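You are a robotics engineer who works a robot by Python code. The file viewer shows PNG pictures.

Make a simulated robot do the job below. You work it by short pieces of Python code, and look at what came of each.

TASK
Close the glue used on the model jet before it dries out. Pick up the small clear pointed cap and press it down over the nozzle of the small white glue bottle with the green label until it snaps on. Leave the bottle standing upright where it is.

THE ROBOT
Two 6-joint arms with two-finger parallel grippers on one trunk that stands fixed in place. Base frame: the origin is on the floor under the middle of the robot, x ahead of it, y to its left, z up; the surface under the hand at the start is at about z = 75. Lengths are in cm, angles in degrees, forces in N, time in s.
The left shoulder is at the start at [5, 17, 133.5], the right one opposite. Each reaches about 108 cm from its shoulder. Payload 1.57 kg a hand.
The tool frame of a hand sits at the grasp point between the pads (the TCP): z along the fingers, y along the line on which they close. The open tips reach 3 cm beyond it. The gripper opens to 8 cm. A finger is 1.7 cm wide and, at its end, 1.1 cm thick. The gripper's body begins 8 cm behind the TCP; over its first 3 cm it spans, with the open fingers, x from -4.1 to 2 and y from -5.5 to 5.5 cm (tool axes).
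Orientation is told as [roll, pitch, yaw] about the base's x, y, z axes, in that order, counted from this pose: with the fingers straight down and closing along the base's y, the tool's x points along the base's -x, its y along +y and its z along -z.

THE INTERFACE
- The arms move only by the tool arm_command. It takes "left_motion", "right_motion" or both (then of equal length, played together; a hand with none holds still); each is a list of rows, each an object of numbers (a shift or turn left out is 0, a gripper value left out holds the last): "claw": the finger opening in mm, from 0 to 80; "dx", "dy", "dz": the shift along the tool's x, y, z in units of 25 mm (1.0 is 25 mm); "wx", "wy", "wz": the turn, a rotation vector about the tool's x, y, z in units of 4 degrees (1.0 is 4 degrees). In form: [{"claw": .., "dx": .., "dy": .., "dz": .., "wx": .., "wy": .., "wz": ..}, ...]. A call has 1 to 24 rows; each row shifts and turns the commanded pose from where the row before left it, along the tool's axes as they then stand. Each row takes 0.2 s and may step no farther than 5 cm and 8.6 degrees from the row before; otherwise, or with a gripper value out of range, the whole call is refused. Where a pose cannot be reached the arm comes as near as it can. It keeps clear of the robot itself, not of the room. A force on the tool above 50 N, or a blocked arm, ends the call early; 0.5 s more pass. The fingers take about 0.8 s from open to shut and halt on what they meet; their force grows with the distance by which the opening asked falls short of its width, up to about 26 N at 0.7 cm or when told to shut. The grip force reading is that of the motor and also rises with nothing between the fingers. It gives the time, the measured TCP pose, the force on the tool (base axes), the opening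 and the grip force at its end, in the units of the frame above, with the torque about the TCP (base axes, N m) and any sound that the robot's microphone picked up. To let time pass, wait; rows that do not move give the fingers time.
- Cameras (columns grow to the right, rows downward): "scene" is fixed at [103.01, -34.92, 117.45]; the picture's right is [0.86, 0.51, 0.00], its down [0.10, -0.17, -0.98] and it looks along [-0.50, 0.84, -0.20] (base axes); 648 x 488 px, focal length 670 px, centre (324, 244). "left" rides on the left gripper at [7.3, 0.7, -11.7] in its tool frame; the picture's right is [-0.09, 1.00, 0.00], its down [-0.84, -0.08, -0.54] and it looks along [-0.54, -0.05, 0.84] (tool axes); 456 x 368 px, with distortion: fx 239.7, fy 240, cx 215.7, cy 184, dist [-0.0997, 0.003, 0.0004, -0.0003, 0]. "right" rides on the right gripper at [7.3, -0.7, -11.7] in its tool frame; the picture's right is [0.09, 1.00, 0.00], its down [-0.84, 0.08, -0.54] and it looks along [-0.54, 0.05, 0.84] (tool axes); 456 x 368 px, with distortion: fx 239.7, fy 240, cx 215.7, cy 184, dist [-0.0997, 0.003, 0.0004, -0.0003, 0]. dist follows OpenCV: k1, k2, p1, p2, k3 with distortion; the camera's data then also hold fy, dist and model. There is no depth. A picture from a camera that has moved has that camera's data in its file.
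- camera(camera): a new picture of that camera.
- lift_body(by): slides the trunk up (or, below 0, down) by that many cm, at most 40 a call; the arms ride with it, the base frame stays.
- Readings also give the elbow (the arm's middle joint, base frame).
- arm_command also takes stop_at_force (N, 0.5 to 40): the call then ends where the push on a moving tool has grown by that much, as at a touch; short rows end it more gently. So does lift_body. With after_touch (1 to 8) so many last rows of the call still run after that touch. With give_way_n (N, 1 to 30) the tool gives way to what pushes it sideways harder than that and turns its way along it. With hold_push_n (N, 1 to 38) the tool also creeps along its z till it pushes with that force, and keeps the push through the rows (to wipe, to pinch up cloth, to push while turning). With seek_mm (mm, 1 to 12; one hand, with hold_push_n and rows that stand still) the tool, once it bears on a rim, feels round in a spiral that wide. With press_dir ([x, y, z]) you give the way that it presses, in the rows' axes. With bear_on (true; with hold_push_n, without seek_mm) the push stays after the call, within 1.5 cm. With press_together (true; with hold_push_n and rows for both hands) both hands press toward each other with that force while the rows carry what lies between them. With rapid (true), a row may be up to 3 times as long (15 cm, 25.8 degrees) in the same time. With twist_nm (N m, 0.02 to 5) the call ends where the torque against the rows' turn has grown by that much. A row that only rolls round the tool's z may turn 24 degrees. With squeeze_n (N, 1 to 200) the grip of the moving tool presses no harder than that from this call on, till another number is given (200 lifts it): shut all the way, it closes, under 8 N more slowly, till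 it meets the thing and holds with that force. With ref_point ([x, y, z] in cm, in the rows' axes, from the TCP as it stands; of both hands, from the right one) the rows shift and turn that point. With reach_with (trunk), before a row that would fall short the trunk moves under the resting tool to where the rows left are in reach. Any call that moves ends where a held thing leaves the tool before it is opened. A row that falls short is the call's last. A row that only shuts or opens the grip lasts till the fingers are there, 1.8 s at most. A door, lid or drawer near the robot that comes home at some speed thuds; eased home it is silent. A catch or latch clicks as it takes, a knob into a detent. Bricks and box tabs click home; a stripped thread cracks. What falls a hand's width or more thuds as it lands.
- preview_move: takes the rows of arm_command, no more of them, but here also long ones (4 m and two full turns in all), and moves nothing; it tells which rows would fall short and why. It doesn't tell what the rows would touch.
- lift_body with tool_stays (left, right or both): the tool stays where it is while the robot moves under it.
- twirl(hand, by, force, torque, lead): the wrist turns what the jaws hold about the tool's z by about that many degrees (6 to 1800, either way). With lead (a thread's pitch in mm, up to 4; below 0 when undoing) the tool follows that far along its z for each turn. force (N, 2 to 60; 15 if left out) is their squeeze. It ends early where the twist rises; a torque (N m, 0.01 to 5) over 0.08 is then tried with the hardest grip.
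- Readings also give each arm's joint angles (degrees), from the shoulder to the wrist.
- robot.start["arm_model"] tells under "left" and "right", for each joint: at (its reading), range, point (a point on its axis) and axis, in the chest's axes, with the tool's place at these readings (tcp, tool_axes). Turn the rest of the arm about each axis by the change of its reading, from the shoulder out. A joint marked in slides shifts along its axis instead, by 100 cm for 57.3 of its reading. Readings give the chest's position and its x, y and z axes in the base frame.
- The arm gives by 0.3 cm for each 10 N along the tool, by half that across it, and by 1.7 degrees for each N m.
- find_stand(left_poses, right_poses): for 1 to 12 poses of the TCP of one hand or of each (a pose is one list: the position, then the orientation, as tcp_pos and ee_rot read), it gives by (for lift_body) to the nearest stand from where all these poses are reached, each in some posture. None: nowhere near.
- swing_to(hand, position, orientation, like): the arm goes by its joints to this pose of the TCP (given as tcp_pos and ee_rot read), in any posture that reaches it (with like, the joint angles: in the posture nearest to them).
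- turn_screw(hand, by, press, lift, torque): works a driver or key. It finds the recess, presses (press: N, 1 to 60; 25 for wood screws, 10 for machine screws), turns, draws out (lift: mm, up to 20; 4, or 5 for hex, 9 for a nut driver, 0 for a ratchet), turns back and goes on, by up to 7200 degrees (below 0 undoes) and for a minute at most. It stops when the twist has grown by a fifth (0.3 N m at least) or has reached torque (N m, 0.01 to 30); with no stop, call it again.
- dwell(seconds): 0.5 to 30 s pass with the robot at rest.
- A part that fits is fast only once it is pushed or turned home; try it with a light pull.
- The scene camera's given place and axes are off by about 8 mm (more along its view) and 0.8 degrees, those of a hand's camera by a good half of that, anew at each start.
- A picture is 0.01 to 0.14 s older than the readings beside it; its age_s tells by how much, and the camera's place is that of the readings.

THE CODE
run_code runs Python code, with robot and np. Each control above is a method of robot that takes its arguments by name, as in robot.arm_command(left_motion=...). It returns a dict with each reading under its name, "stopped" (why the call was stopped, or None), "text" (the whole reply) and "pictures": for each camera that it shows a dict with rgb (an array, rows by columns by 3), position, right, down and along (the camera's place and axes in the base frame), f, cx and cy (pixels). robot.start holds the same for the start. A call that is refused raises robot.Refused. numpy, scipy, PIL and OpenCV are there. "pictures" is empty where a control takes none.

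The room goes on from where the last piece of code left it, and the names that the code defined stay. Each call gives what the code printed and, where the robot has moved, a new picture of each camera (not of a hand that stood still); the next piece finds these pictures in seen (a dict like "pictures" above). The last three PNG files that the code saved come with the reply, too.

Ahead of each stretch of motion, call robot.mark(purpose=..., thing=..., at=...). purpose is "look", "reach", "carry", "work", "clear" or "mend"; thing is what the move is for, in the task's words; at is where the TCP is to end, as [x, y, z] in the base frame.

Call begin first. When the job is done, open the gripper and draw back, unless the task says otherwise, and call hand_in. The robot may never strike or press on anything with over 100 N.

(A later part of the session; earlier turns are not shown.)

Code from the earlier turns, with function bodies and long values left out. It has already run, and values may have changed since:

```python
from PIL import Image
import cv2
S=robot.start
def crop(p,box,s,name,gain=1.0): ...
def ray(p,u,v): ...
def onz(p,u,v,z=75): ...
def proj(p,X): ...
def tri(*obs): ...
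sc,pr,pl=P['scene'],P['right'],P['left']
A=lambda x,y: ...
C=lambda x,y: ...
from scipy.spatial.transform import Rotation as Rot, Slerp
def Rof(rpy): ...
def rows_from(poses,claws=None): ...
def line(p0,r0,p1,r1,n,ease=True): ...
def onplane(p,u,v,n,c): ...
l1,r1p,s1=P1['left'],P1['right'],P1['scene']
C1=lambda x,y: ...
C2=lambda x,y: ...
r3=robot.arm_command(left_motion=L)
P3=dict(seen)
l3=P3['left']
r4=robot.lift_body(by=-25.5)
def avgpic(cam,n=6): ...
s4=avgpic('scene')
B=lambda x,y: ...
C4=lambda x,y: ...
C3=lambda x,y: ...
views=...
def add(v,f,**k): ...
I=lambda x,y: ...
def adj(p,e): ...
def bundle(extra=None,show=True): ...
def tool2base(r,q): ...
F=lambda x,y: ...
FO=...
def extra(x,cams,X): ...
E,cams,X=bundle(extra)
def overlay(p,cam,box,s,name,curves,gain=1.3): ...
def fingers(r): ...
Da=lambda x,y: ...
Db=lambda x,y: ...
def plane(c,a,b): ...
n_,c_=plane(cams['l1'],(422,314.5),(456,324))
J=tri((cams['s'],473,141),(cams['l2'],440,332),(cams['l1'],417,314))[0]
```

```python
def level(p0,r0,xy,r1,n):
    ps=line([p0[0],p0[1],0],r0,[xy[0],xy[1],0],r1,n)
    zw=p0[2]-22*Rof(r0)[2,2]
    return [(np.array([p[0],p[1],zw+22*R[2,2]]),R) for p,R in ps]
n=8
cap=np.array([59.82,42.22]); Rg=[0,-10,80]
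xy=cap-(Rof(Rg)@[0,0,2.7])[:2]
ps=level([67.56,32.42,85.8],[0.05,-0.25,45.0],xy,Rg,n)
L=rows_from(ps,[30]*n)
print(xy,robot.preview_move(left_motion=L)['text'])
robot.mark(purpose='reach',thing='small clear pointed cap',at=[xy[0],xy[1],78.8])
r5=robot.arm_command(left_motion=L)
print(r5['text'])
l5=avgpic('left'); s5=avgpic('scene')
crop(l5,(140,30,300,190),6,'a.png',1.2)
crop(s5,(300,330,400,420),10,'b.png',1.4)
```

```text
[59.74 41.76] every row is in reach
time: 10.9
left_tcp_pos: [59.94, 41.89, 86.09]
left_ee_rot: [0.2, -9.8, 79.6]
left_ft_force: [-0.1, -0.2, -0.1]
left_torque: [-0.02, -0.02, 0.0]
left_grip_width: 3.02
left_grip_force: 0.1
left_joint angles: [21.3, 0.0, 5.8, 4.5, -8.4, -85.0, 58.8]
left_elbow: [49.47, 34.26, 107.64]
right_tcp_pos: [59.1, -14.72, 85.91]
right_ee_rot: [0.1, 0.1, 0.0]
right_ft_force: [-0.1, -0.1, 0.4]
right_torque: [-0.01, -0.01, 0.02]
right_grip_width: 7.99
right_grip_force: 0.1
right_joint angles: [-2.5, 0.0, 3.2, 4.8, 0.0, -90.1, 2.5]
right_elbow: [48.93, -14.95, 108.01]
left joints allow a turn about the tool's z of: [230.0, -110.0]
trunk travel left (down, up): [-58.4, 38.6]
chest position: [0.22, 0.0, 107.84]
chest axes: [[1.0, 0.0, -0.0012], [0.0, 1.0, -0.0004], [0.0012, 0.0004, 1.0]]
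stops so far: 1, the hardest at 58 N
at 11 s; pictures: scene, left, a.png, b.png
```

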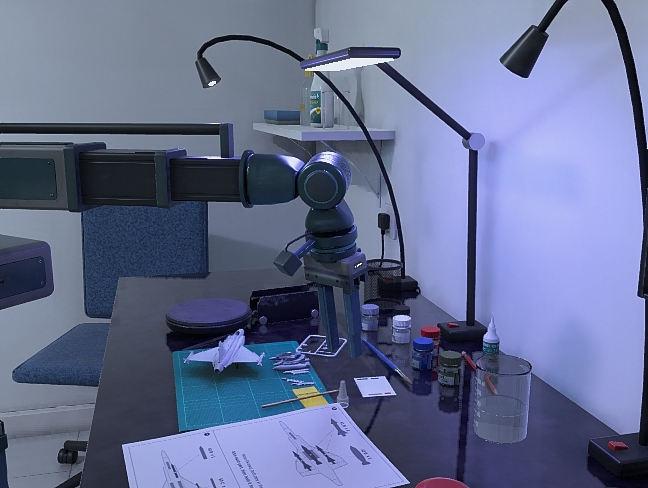

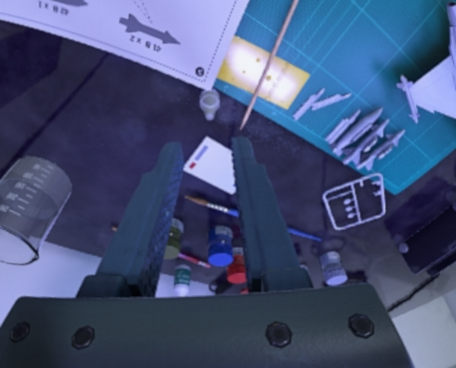

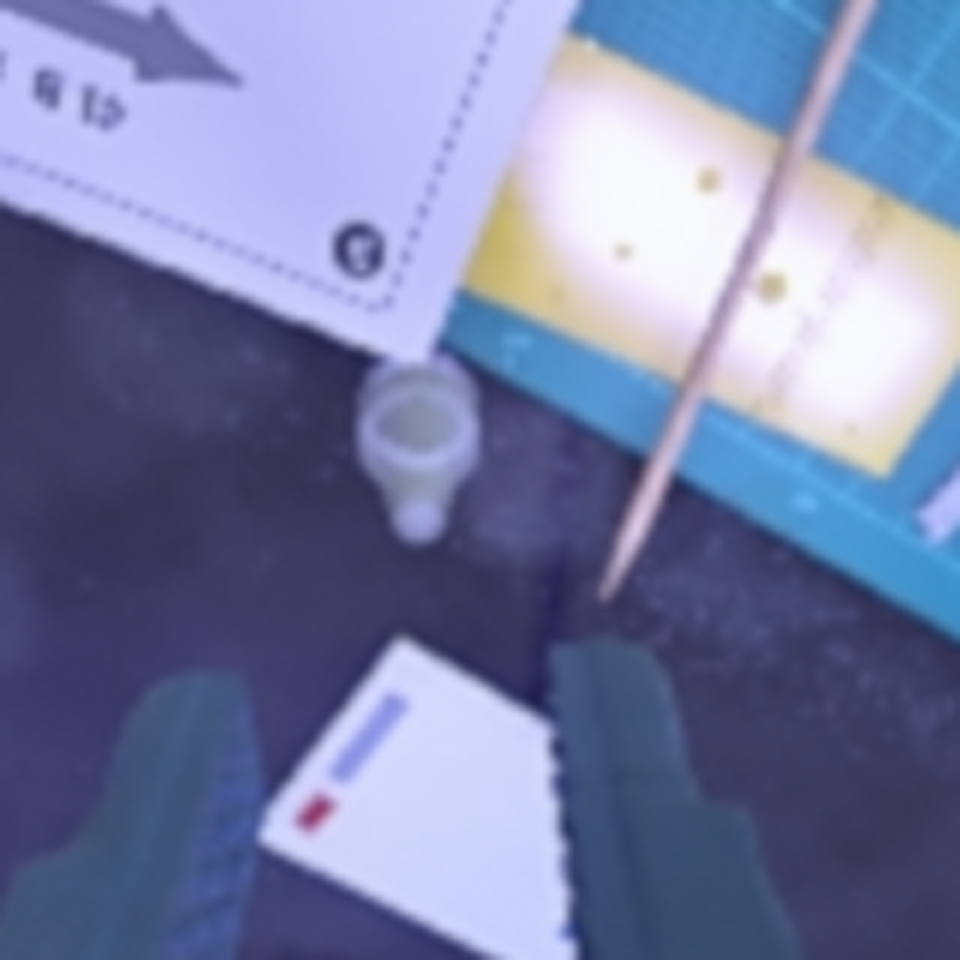

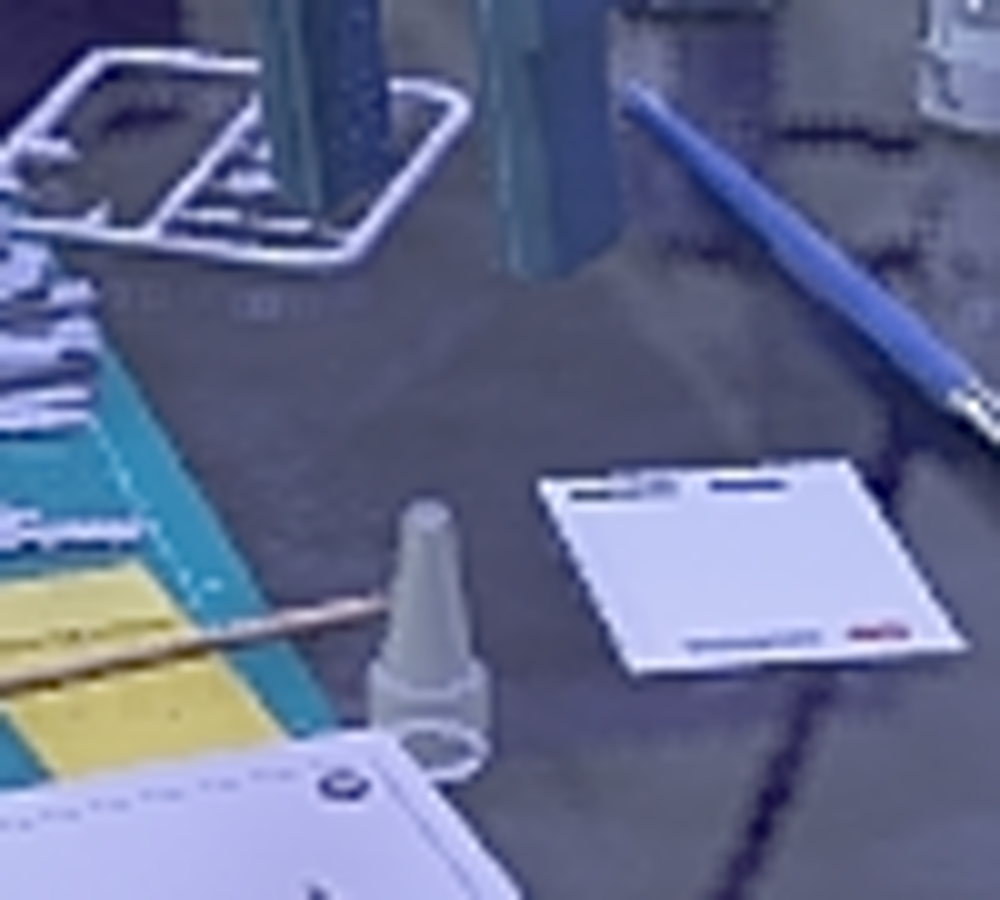

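```python
C5=lambda x,y:(140+x/6,30+y/6); B5=lambda x,y:(300+x/10,330+y/10)
views['l5']=(l5,'left')
add('l5',C5,circ=(359,250),c1=(400,633),c2=(256,838),cred=(316,814),captop=(419,521),yb=(889,480))
add('l5',I,blue=(220,260))
FO+=[('s',r5,(1,-1),B5(505,275)),('s',r5,(1,1),B5(328,218))]
HW,VO=0.75,0.07
def extra(x,cams,X):
    return np.concatenate([(proj(cams[v],tool2base(r,[HW*s[0],(r['left_grip_width']/2+VO)*s[1],3.0]))[0]-uv)/0.7 for v,r,s,uv in FO])
E,cams,X=bundle(extra)
print(extra(E,cams,X)*.7)
zt=X['cred'][2]-.03
print('table',zt,'grip point',tool2base(r5,[0,0,2.7]))
def circ(c,r,ax=(0,0,1)):
    ax=np.array(ax,float);ax/=np.linalg.norm(ax);a=np.cross(ax,[1,0,0]);a/=np.linalg.norm(a);b=np.cross(ax,a)
    t=np.linspace(0,2*np.pi,41)[:,None];return np.array(c)+r*(np.cos(t)*a+np.sin(t)*b)
def capcur(b,ax=(0,0,1)):
    ax=np.array(ax,float)
    return [(circ(np.array(b)+h*ax,r,ax),(255,0,0)) for h,r in((0,.85),(1.05,.85),(3.5,.35))]
cb=[*X['captop'][:2],zt]
rf=dict(r5);rf['left_tcp_pos']=np.array(r5['left_tcp_pos'])+[0,0,-7.25]
overlay(l5,cams['l5'],(160,60,260,170),9,'a.png',capcur(cb)+fingers(rf)+fingers(r5))
overlay(s5,cams['s'],(315,340,375,415),14,'b.png',capcur(cb)+fingers(rf)+fingers(r5))
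```

```text
rms 0.2831989769145741 scene [-0.01  0.46 -0.7  -0.24 -0.49 -0.02] left [0.22 0.34 1.24 0.02 0.28 0.13] [0.09 0.09 0.11 0.14 0.19 0.15]
blue [64.02 61.38 79.8 ] [0.11 0.18 0.14]
brush [65.98 52.78 75.78] [0.08 0.15 0.13]
btip [72.68 69.64 83.68] [0.14 0.29 0.21]
c1 [61.19 45.82 75.33] [0.07 0.1  0.1 ]
c2 [65.09 49.16 75.32] [0.07 0.12 0.1 ]
c3 [60.5  54.72 75.33] [0.09 0.14 0.11]
c4 [56.63 51.35 75.33] [0.09 0.13 0.11]
captop [59.8  42.23 78.85] [0.06 0.1  0.11]
circ [59.89 39.67 75.77] [0.06 0.08 0.11]
cred [63.72 48.98 75.33] [0.07 0.11 0.1 ]
green [70.03 57.75 79.79] [0.11 0.18 0.15]
pc [59.51 41.55 75.76] [0.07 0.11 0.13]
pend [67.87 70.11 75.64] [0.13 0.25 0.22]
ptip [78.13 55.83 75.72] [0.15 0.27 0.33]
red [62.83 67.34 79.81] [0.13 0.2  0.15]
sw [63.3  77.3  77.73] [0.16 0.32 0.25]
sw2 [95.68 44.83 77.71] [0.14 0.23 0.2 ]
ya [51.   42.39 75.53] [0.1  0.11 0.13]
yb [53.19 45.07 75.56] [0.09 0.13 0.15]
[ 0.3  -0.74 -0.4  -0.13 -0.4   0.56  1.73  1.3   0.23  0.12  0.21  0.15
 -0.26  0.1   0.07  0.32]
table 75.2962222284606 grip point [[60.01 42.34 83.43]]
at 11 s; pictures: a.png, b.png
```

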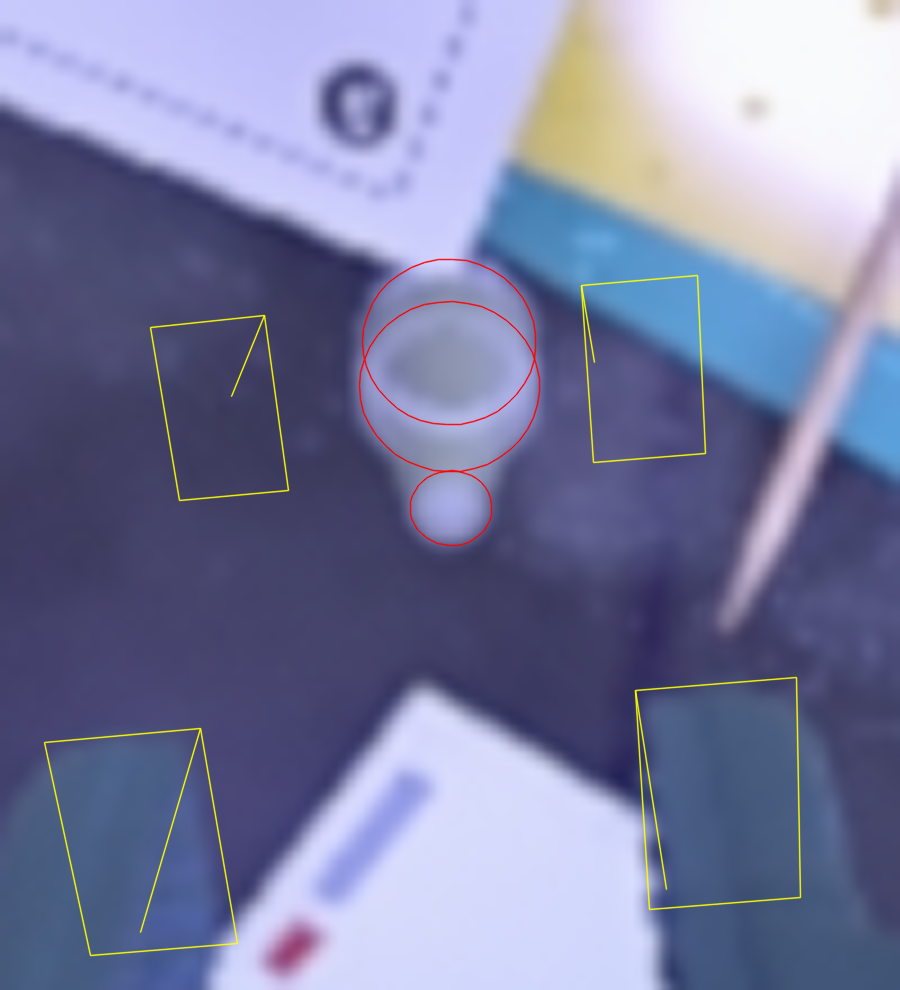

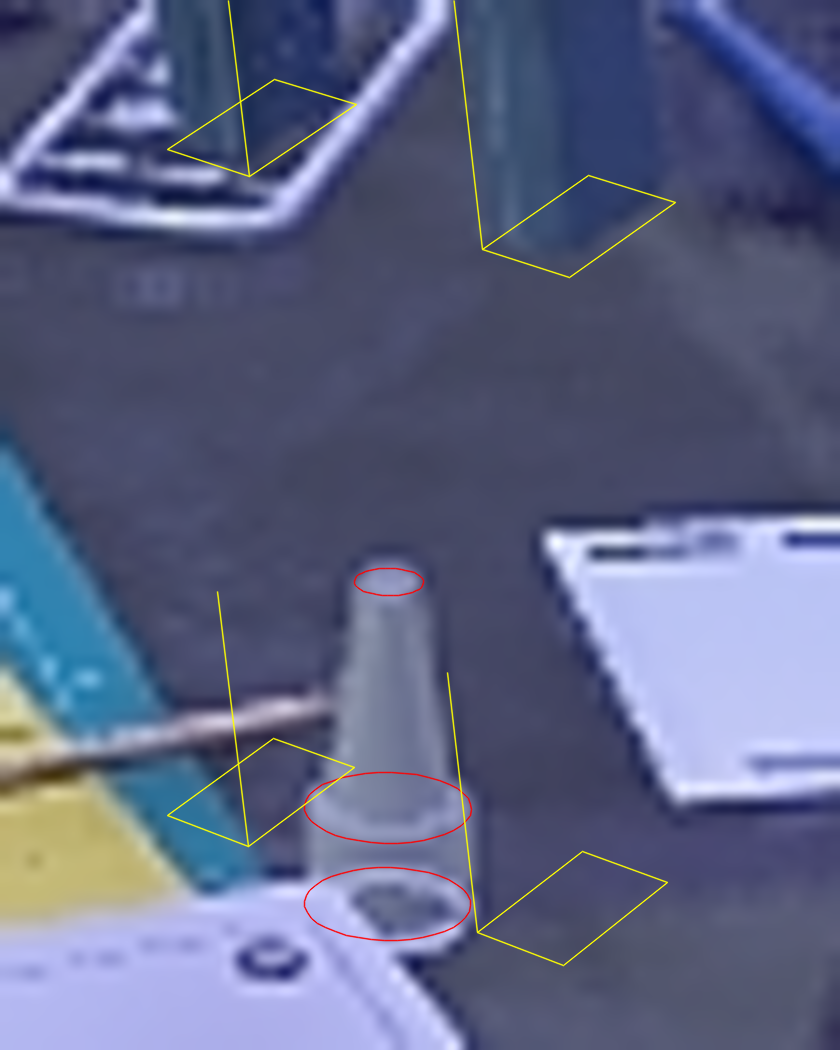

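```python
r6=robot.lift_body(by=-7.35,stop_at_force=5)
print(r6['text'])
l6=avgpic('left'); s6=avgpic('scene')
crop(l6,(160,100,260,200),9,'a.png',1.3)
crop(s6,(315,355,375,415),14,'b.png',1.5)
```

```text
time: 15.9
left_tcp_pos: [59.87, 41.84, 78.74]
left_ee_rot: [0.2, -9.8, 79.6]
left_ft_force: [-0.1, 0.1, 1.0]
left_torque: [0.0, 0.04, 0.01]
left_grip_width: 3.02
left_grip_force: 0.0
left_joint angles: [21.3, 0.0, 5.8, 4.6, -8.4, -85.0, 58.8]
left_elbow: [49.64, 34.36, 100.57]
right_tcp_pos: [58.99, -14.56, 78.44]
right_ee_rot: [0.1, 0.1, 0.0]
right_ft_force: [-0.1, 0.0, -0.8]
right_torque: [-0.02, 0.0, -0.03]
right_grip_width: 7.99
right_grip_force: 0.0
right_joint angles: [-2.6, 0.0, 3.2, 4.8, 0.0, -90.1, 2.6]
right_elbow: [49.27, -15.34, 100.49]
trunk travel left (down, up): [-51.1, 45.9]
chest position: [0.12, 0.16, 100.46]
chest axes: [[1.0, 0.0, -0.0012], [0.0, 1.0, -0.0004], [0.0012, 0.0004, 1.0]]
stops so far: 1, the hardest at 58 N
at 16 s; pictures: scene, right, left, a.png, b.png
```

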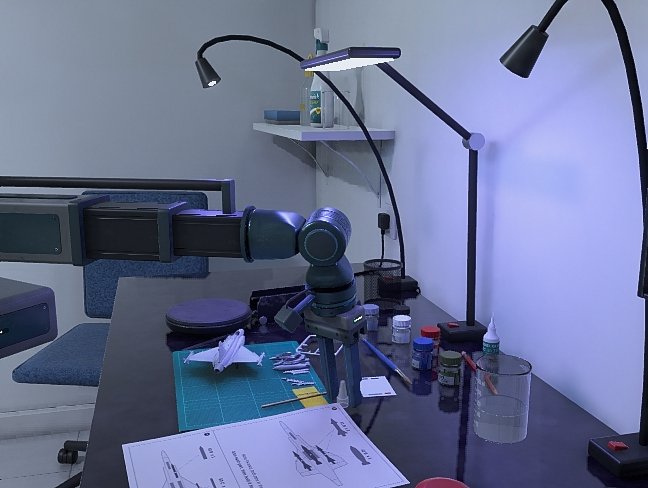

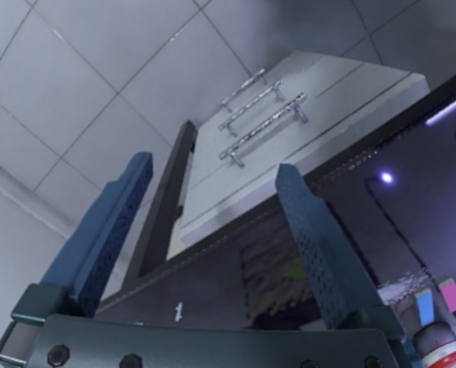

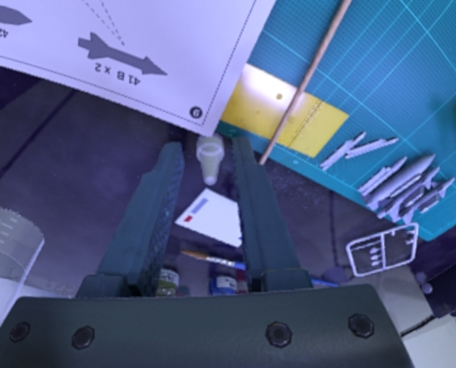

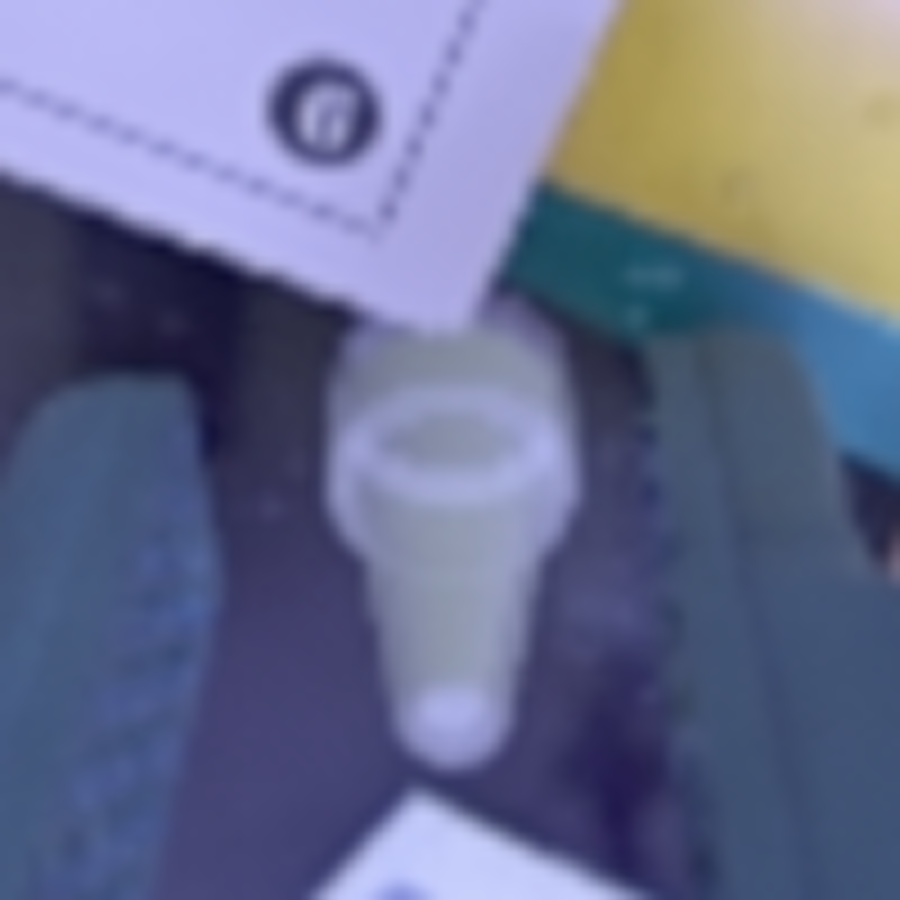

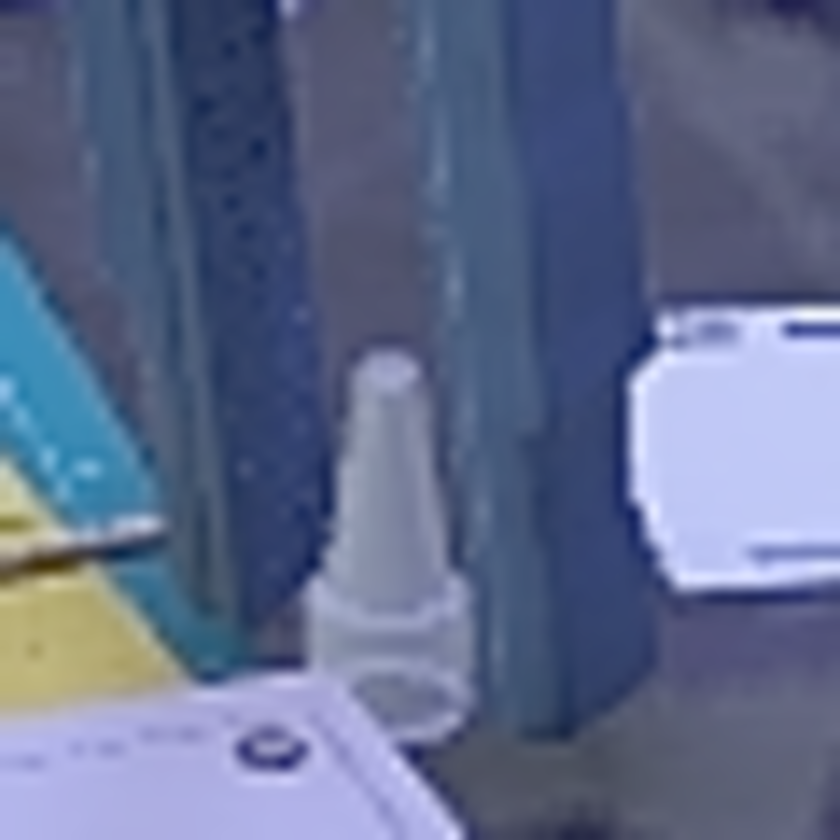

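```python
r7=robot.arm_command(left_motion=[dict(claw=0)],squeeze_n=25)
print(r7['text'])
l7=avgpic('left'); s7=avgpic('scene')
crop(l7,(160,100,260,200),9,'a.png',1.3)
crop(s7,(315,355,375,415),14,'b.png',1.5)
```

```text
time: 16.9
left_tcp_pos: [59.87, 41.81, 78.73]
left_ee_rot: [0.1, -9.8, 79.7]
left_ft_force: [0.3, 0.2, -0.8]
left_mean force: [0.2, -0.38, -0.04]
left_torque: [0.0, -0.01, -0.02]
left_grip_width: 1.64
left_grip_force: 26.0
left_joint angles: [21.3, 0.0, 5.8, 4.6, -8.4, -85.1, 58.8]
left_elbow: [49.74, 34.16, 100.6]
right_tcp_pos: [58.99, -14.55, 78.44]
right_ee_rot: [0.1, 0.1, 0.0]
right_ft_force: [-1.1, 0.1, 0.1]
right_mean force: [0.03, 0.07, -0.08]
right_torque: [0.0, 0.0, 0.01]
right_grip_width: 7.99
right_grip_force: 0.0
right_joint angles: [-2.6, 0.0, 3.2, 4.8, 0.0, -90.1, 2.6]
right_elbow: [49.27, -15.34, 100.49]
left joints allow a turn about the tool's z of: [230.0, -110.0]
trunk travel left (down, up): [-51.1, 45.9]
chest position: [0.12, 0.16, 100.47]
chest axes: [[1.0, 0.0, -0.0012], [0.0, 1.0, -0.0004], [0.0012, 0.0004, 1.0]]
stops so far: 1, the hardest at 58 N
at 17 s; pictures: scene, left, a.png, b.png
```

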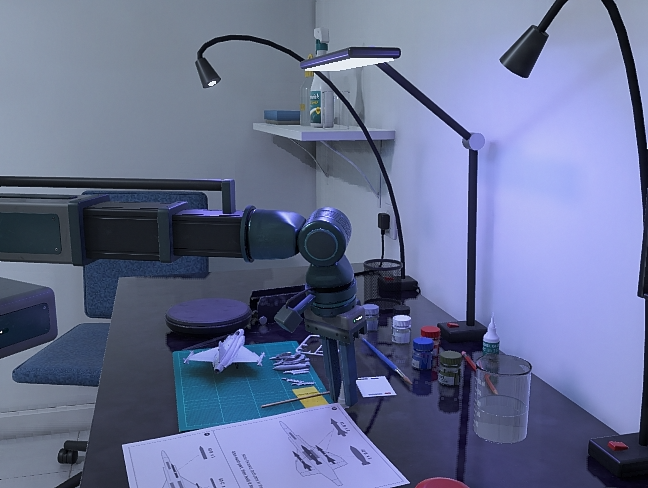

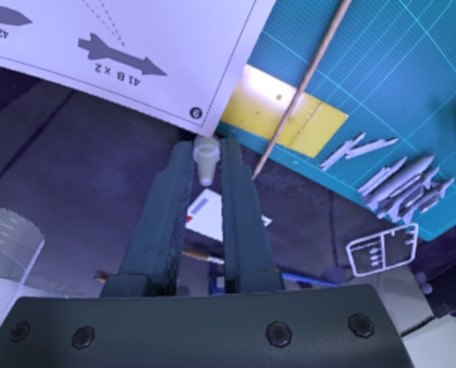

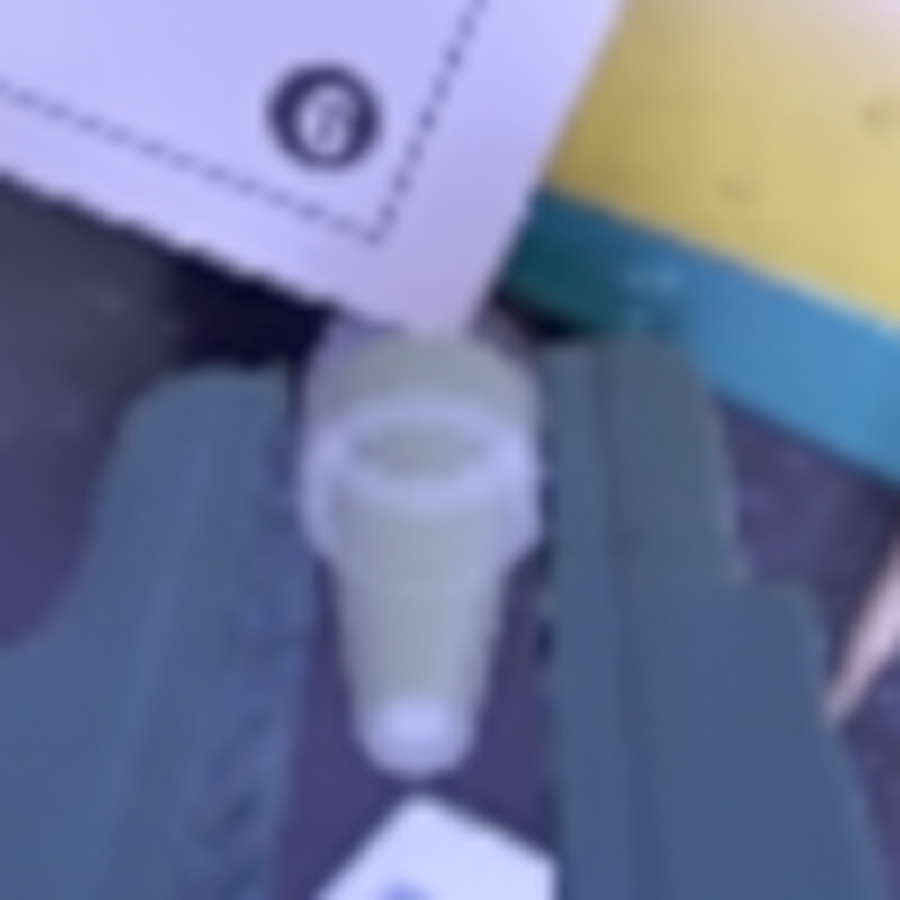

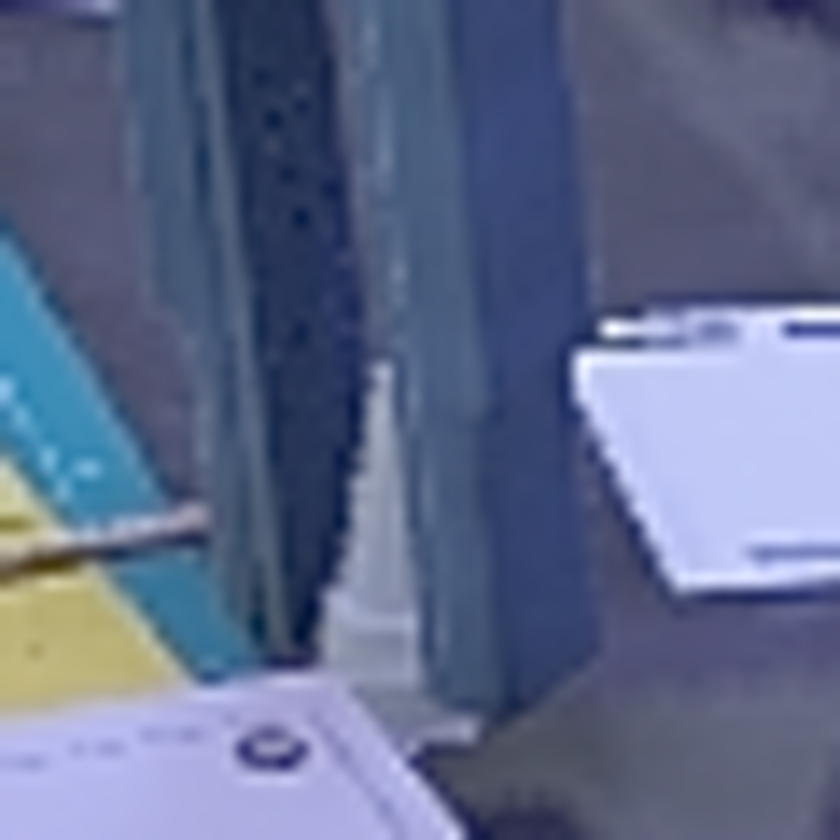

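```python
robot.mark(purpose='carry',thing='small clear pointed cap',at=[72.4,69.2,88.4])
r8=robot.lift_body(by=9.7)
print(r8['text'])
l8=avgpic('left'); s8=avgpic('scene')
crop(l8,(160,100,260,200),9,'a.png',1.3)
crop(s8,(315,295,375,355),14,'b.png',1.5)
```

```text
time: 18.6
left_tcp_pos: [59.76, 41.89, 88.36]
left_ee_rot: [-0.1, -9.7, 79.7]
left_ft_force: [0.0, 0.3, -0.6]
left_torque: [0.0, 0.05, -0.02]
left_grip_width: 1.64
left_grip_force: 25.9
left_joint angles: [21.4, 0.0, 5.8, 4.5, -8.3, -84.8, 58.7]
left_elbow: [49.9, 34.47, 110.31]
right_tcp_pos: [59.03, -14.55, 88.12]
right_ee_rot: [0.0, 0.1, 0.0]
right_ft_force: [0.3, -0.9, 0.6]
right_torque: [-0.02, -0.02, 0.0]
right_grip_width: 7.99
right_grip_force: 0.1
right_joint angles: [-2.5, 0.0, 3.2, 4.8, 0.0, -90.1, 2.5]
right_elbow: [48.92, -14.98, 110.12]
trunk travel left (down, up): [-60.8, 36.2]
chest position: [0.06, 0.0, 110.16]
chest axes: [[1.0, 0.0, -0.0012], [0.0, 1.0, -0.0004], [0.0012, 0.0004, 1.0]]
stops so far: 1, the hardest at 58 N
at 19 s; pictures: scene, right, left, a.png, b.png
```

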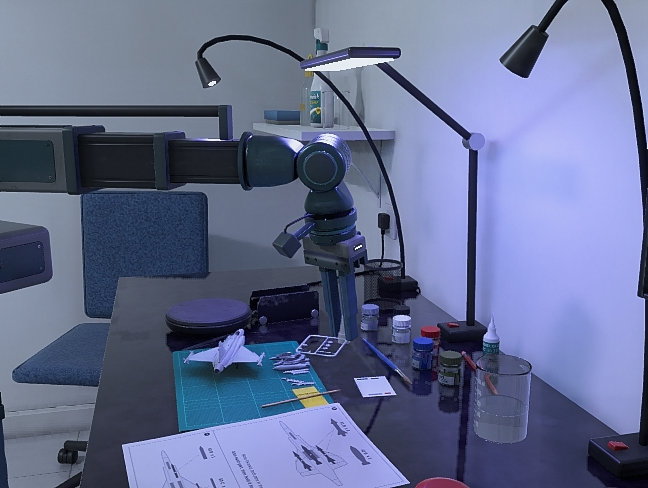

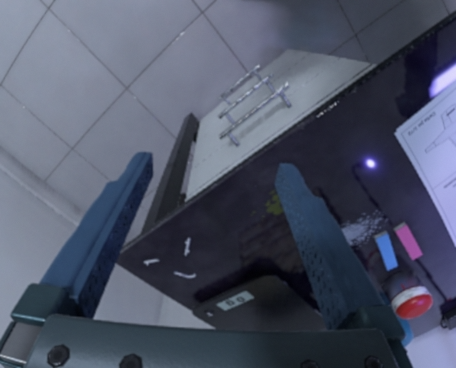

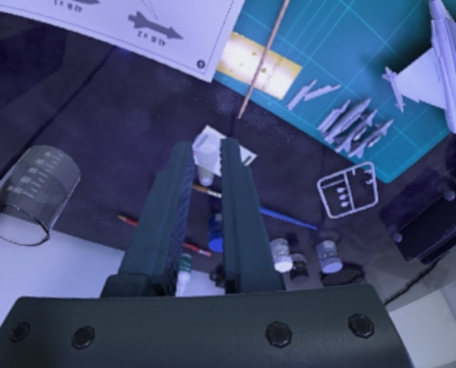

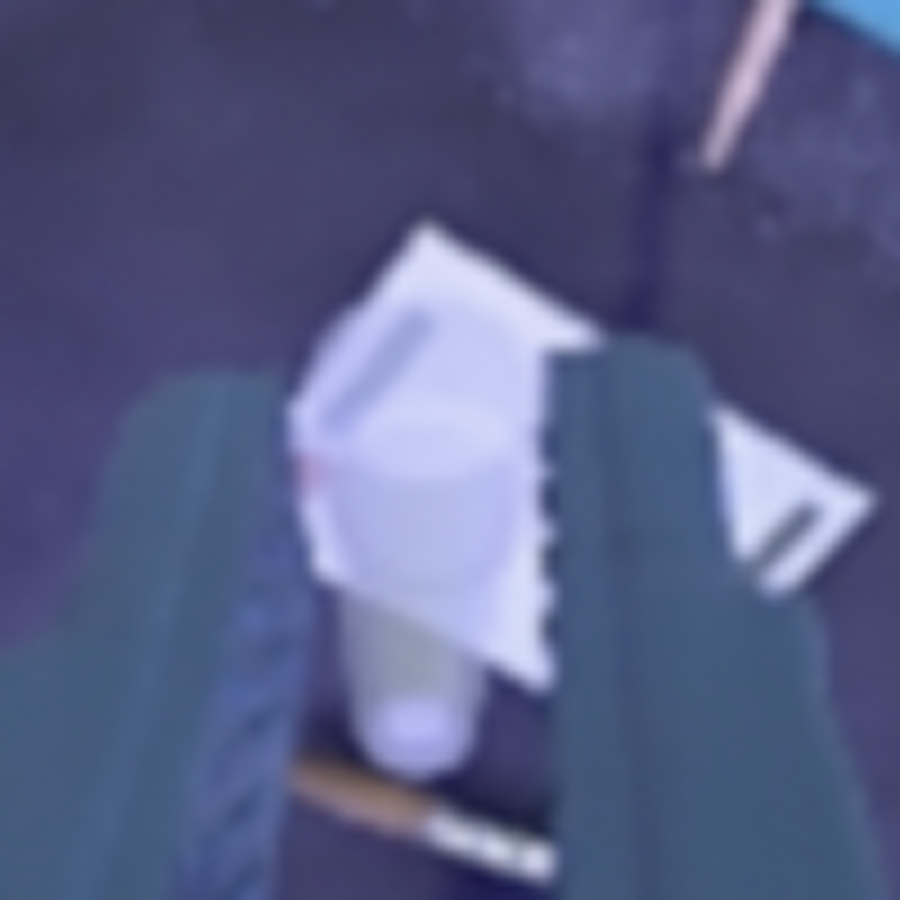

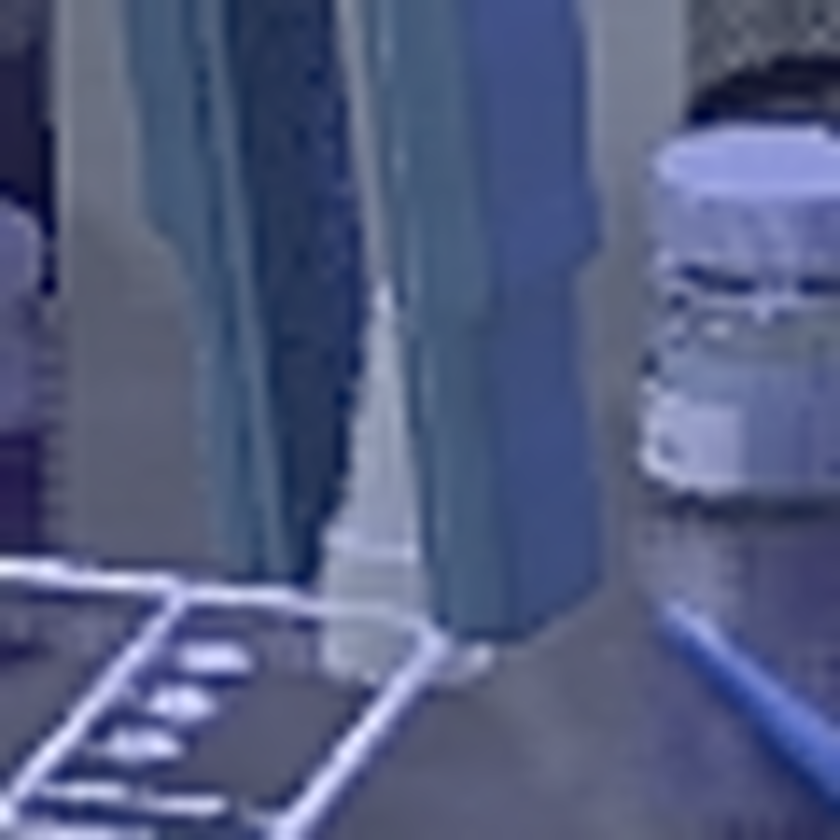

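```python
Rgr=Rof([0.1,-9.8,79.7])
capT=Rgr.T@(np.array([59.97,42.21,75.25])-np.array([59.87,41.85,78.73])); capT[1]=0
capAx=Rgr.T@[0,0,1]
print(capT,capAx)
Rb=[0.05,-9.8,62]
xy=X['btip'][:2]-(Rof(Rb)@capT)[:2]
n=16
def level(p0,r0,xy,r1,n,k=0.85):
    sl=Slerp([0,1],Rot.from_matrix([Rof(r0),Rof(r1)]))
    t=np.linspace(0,1,n+1); t=np.clip((1-k)*t+k*(0.5-0.5*np.cos(np.pi*t)),0,1)
    zw=p0[2]-22*Rof(r0)[2,2];out=[]
    for s in t:
        R=sl(s).as_matrix();p=np.array(p0[:2])*(1-s)+np.array(xy)*s
        out.append((np.array([p[0],p[1],zw+22*R[2,2]]),R))
    return out
ps=level([59.82,41.86,88.4],[0.05,-9.85,79.8],xy,Rb,n)
L=rows_from(ps)
pv=robot.preview_move(left_motion=L)['text'];print(xy,pv)
if pv.startswith('every'):
    robot.mark(purpose='carry',thing='small clear pointed cap',at=[xy[0],xy[1],88.4])
    r9=robot.arm_command(left_motion=L)
    print(r9['text'])
    l9=avgpic('left'); s9=avgpic('scene')
    crop(l9,(160,70,260,200),8,'a.png',1.1)
    crop(s9,(460,275,530,365),11,'b.png',1.2)
```

```text
[0.23 0.   3.49] [-0.17  0.   -0.99]
[72.5  69.31] every row is in reach
time: 22.4
left_tcp_pos: [72.51, 69.4, 88.32]
left_ee_rot: [-0.2, -9.8, 62.2]
left_ft_force: [0.2, -1.5, 0.0]
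left_torque: [0.02, 0.02, 0.01]
left_grip_width: 1.55
left_grip_force: 26.4
left_joint angles: [36.8, 0.0, 12.6, 11.4, -4.0, -81.0, 25.6]
left_elbow: [62.53, 60.37, 110.17]
right_tcp_pos: [59.0, -14.51, 88.13]
right_ee_rot: [0.0, 0.1, 0.0]
right_ft_force: [0.6, -1.0, -0.8]
right_torque: [0.02, -0.02, -0.01]
right_grip_width: 7.99
right_grip_force: 0.1
right_joint angles: [-2.5, 0.0, 3.2, 4.8, 0.0, -90.0, 2.5]
right_elbow: [48.96, -15.02, 110.31]
left joints allow a turn about the tool's z of: [190.0, -140.0]
trunk travel left (down, up): [-60.8, 36.2]
chest position: [0.07, 0.05, 110.16]
chest axes: [[1.0, 0.0, -0.0014], [0.0, 1.0, -0.0008], [0.0014, 0.0008, 1.0]]
stops so far: 1, the hardest at 58 N
at 22 s; pictures: scene, left, a.png, b.png
```

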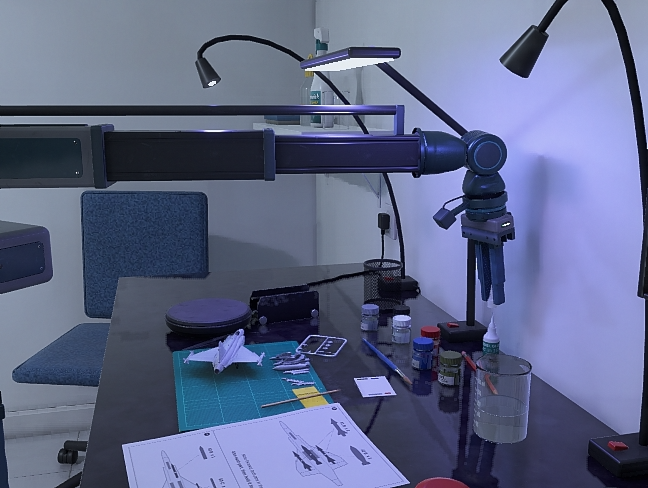

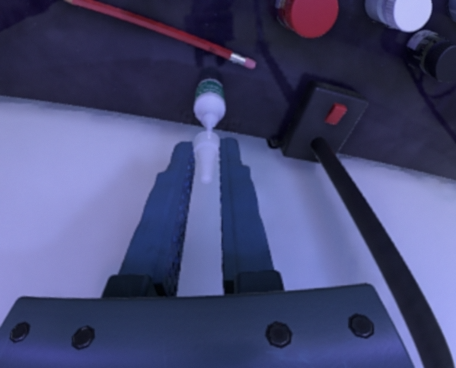

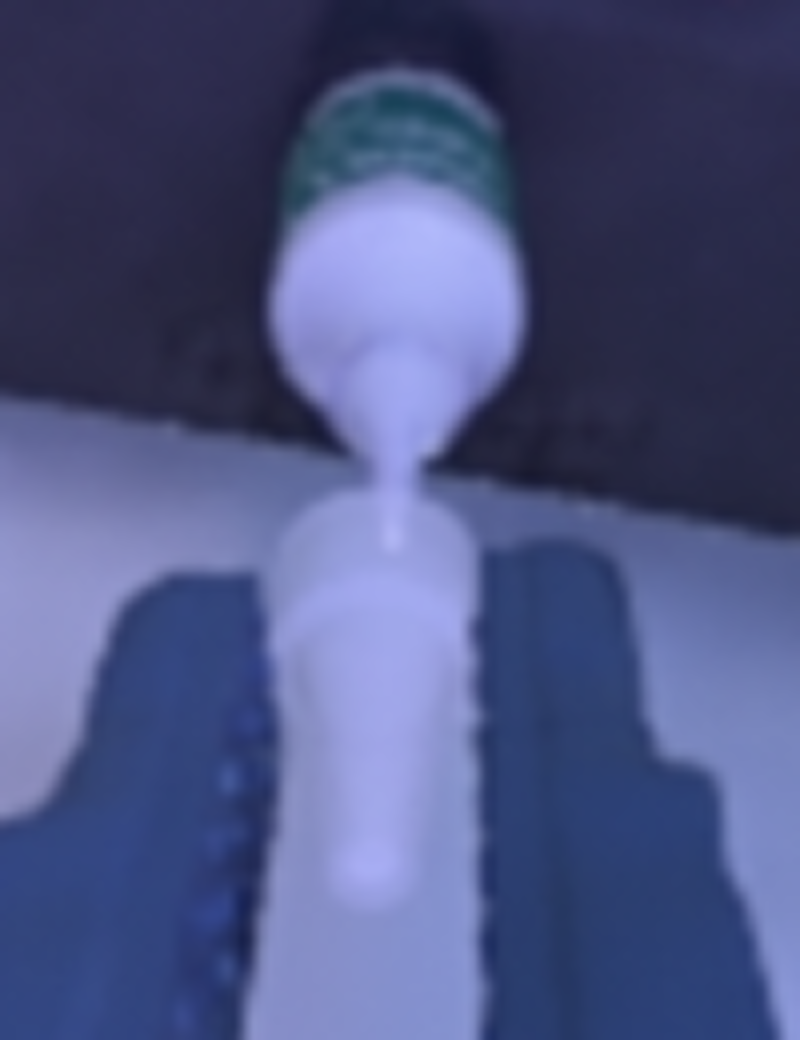

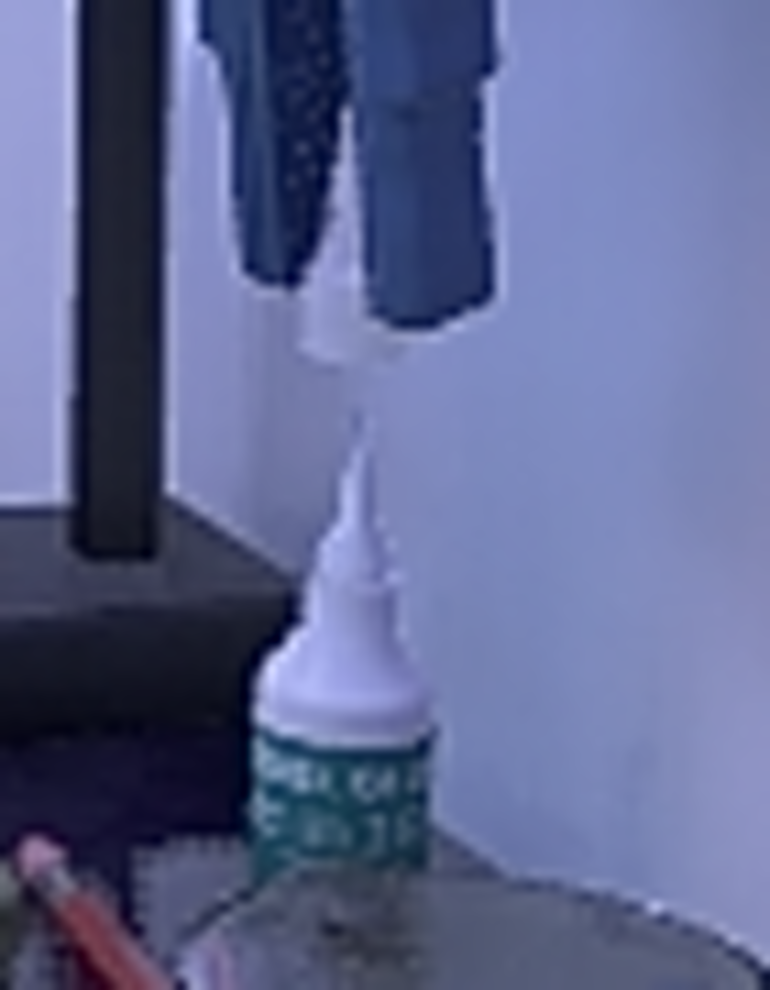

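```python
C9=lambda x,y:(160+x/8,70+y/8); B9=lambda x,y:(460+x/11,275+y/11)
c9=adj(l9,E[6:12]); c8=adj(l8,E[6:12]); c7=adj(l7,E[6:12]); cs=cams['s']
tip,e=tri((cs,492.7,312),(c9,*C9(392,548))); print('tip',tip,e)
def capcur(b,ax=(0,0,1)):
    ax=np.array(ax,float)
    return [(circ(np.array(b)+h*ax,r,ax),(255,0,0)) for h,r in((0,.85),(1.1,.85),(3.6,.34))]
def botcur(t):
    return [(circ([t[0],t[1],t[2]-h],r),(0,255,0)) for h,r in((0,.08),(2.6,.68),(4.3,1.35),(8.4,1.35))]
cb9=tool2base(r9,capT)[0]; ax9=Rof(r9['left_ee_rot'])@capAx
print('cap base',cb9,ax9)
def stretch(p,lo,hi):
    q=dict(p);q['rgb']=np.clip((p['rgb']-lo)/(hi-lo),0,1)*255;return q
overlay(stretch(l9,60,240),c9,(175,70,245,195),9,'a.png',capcur(cb9,ax9)+botcur(tip),1.0)
overlay(s9,cs,(470,280,520,365),13,'b.png',capcur(cb9,ax9)+botcur(tip)+fingers(r9),1.0)
overlay(l7,c7,(175,120,245,195),12,'c.png',capcur(tool2base(r7,capT)[0],Rof(r7['left_ee_rot'])@capAx),1.2)
```

```text
tip [72.74 69.83 83.73] [0.08, 0.08]
cap base [72.69 69.72 84.84] [-0.  0.  1.]
at 22 s; pictures: a.png, b.png, c.png
```

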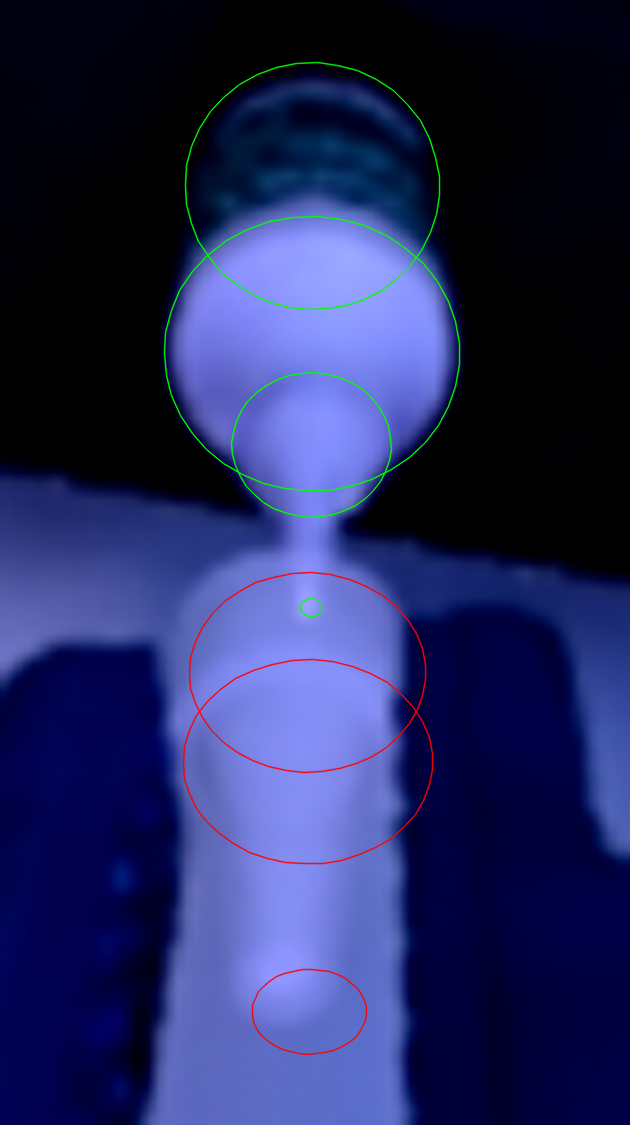

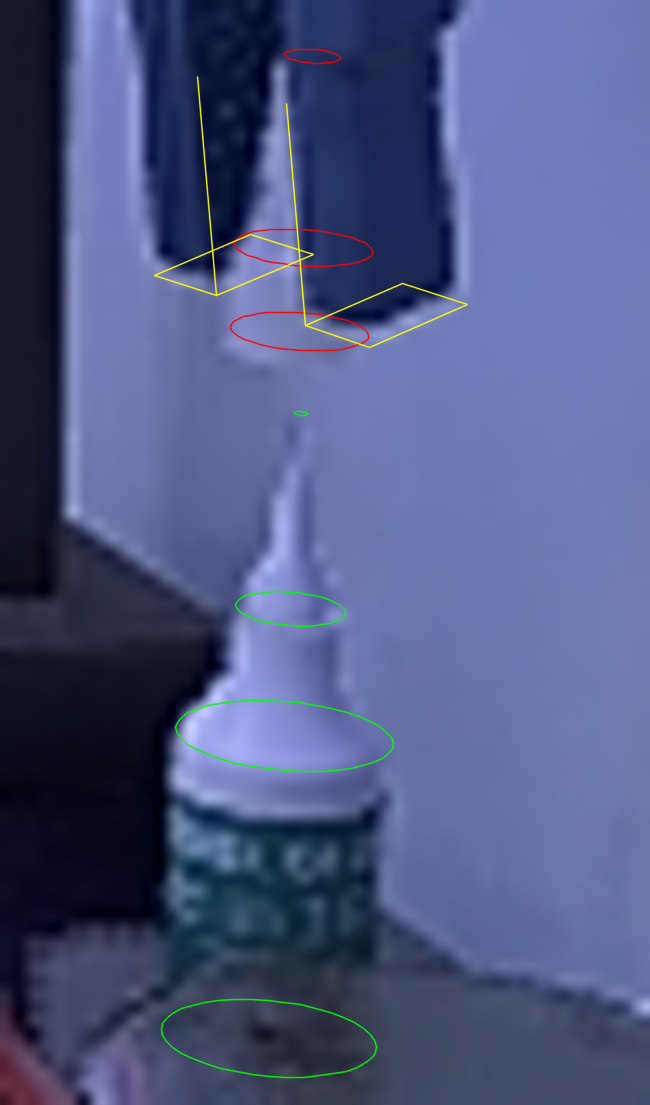

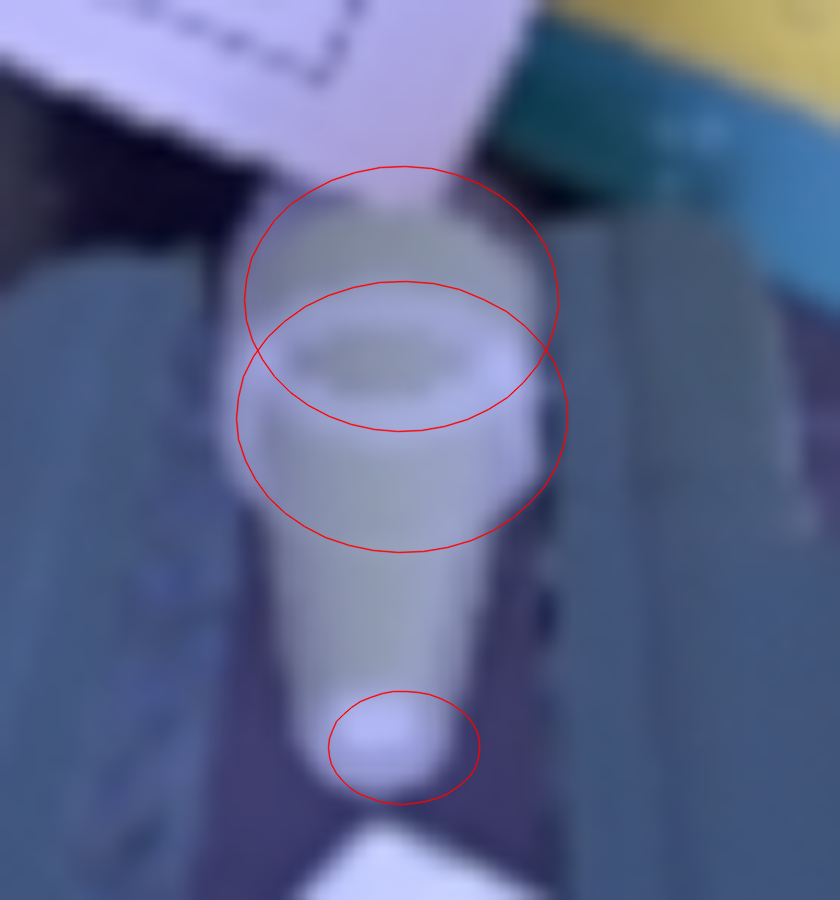

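```python
robot.mark(purpose='carry',thing='small clear pointed cap',at=[72.4,69.55,84.0])
r10=robot.lift_body(by=-2.3)
print(r10['text'])
l10=avgpic('left',2); s10=avgpic('scene',2)
c10=adj(l10,E[6:12])
crop(l10,(160,70,260,200),8,'a.png',1.1)
crop(s10,(460,275,530,365),11,'b.png',1.2)
capT2=capT+np.array([0.04,-0.12,0.24])
overlay(stretch(l10,40,240),c10,(175,80,245,195),9,'c.png',capcur(tool2base(r10,capT2)[0],ax9)+botcur(tip),1.0)
```

```text
time: 23.2
left_tcp_pos: [72.5, 69.47, 86.02]
left_ee_rot: [-0.2, -9.8, 62.2]
left_ft_force: [-0.4, -0.3, 0.3]
left_torque: [0.04, -0.01, 0.0]
left_grip_width: 1.55
left_grip_force: 25.4
left_joint angles: [36.8, 0.0, 12.6, 11.4, -4.0, -81.0, 25.7]
left_elbow: [62.5, 60.02, 108.13]
right_tcp_pos: [59.07, -14.55, 85.77]
right_ee_rot: [0.0, 0.1, 0.0]
right_ft_force: [0.8, 0.5, -0.3]
right_torque: [0.0, -0.01, 0.02]
right_grip_width: 7.99
right_grip_force: 0.1
right_joint angles: [-2.6, 0.0, 3.2, 4.8, 0.0, -90.0, 2.6]
right_elbow: [48.74, -15.23, 107.87]
trunk travel left (down, up): [-58.5, 38.5]
chest position: [0.23, 0.08, 107.86]
chest axes: [[1.0, 0.0, -0.0013], [0.0, 1.0, -0.0008], [0.0013, 0.0008, 1.0]]
stops so far: 1, the hardest at 58 N
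at 23 s; pictures: scene, right, left, a.png, b.png, c.png
```

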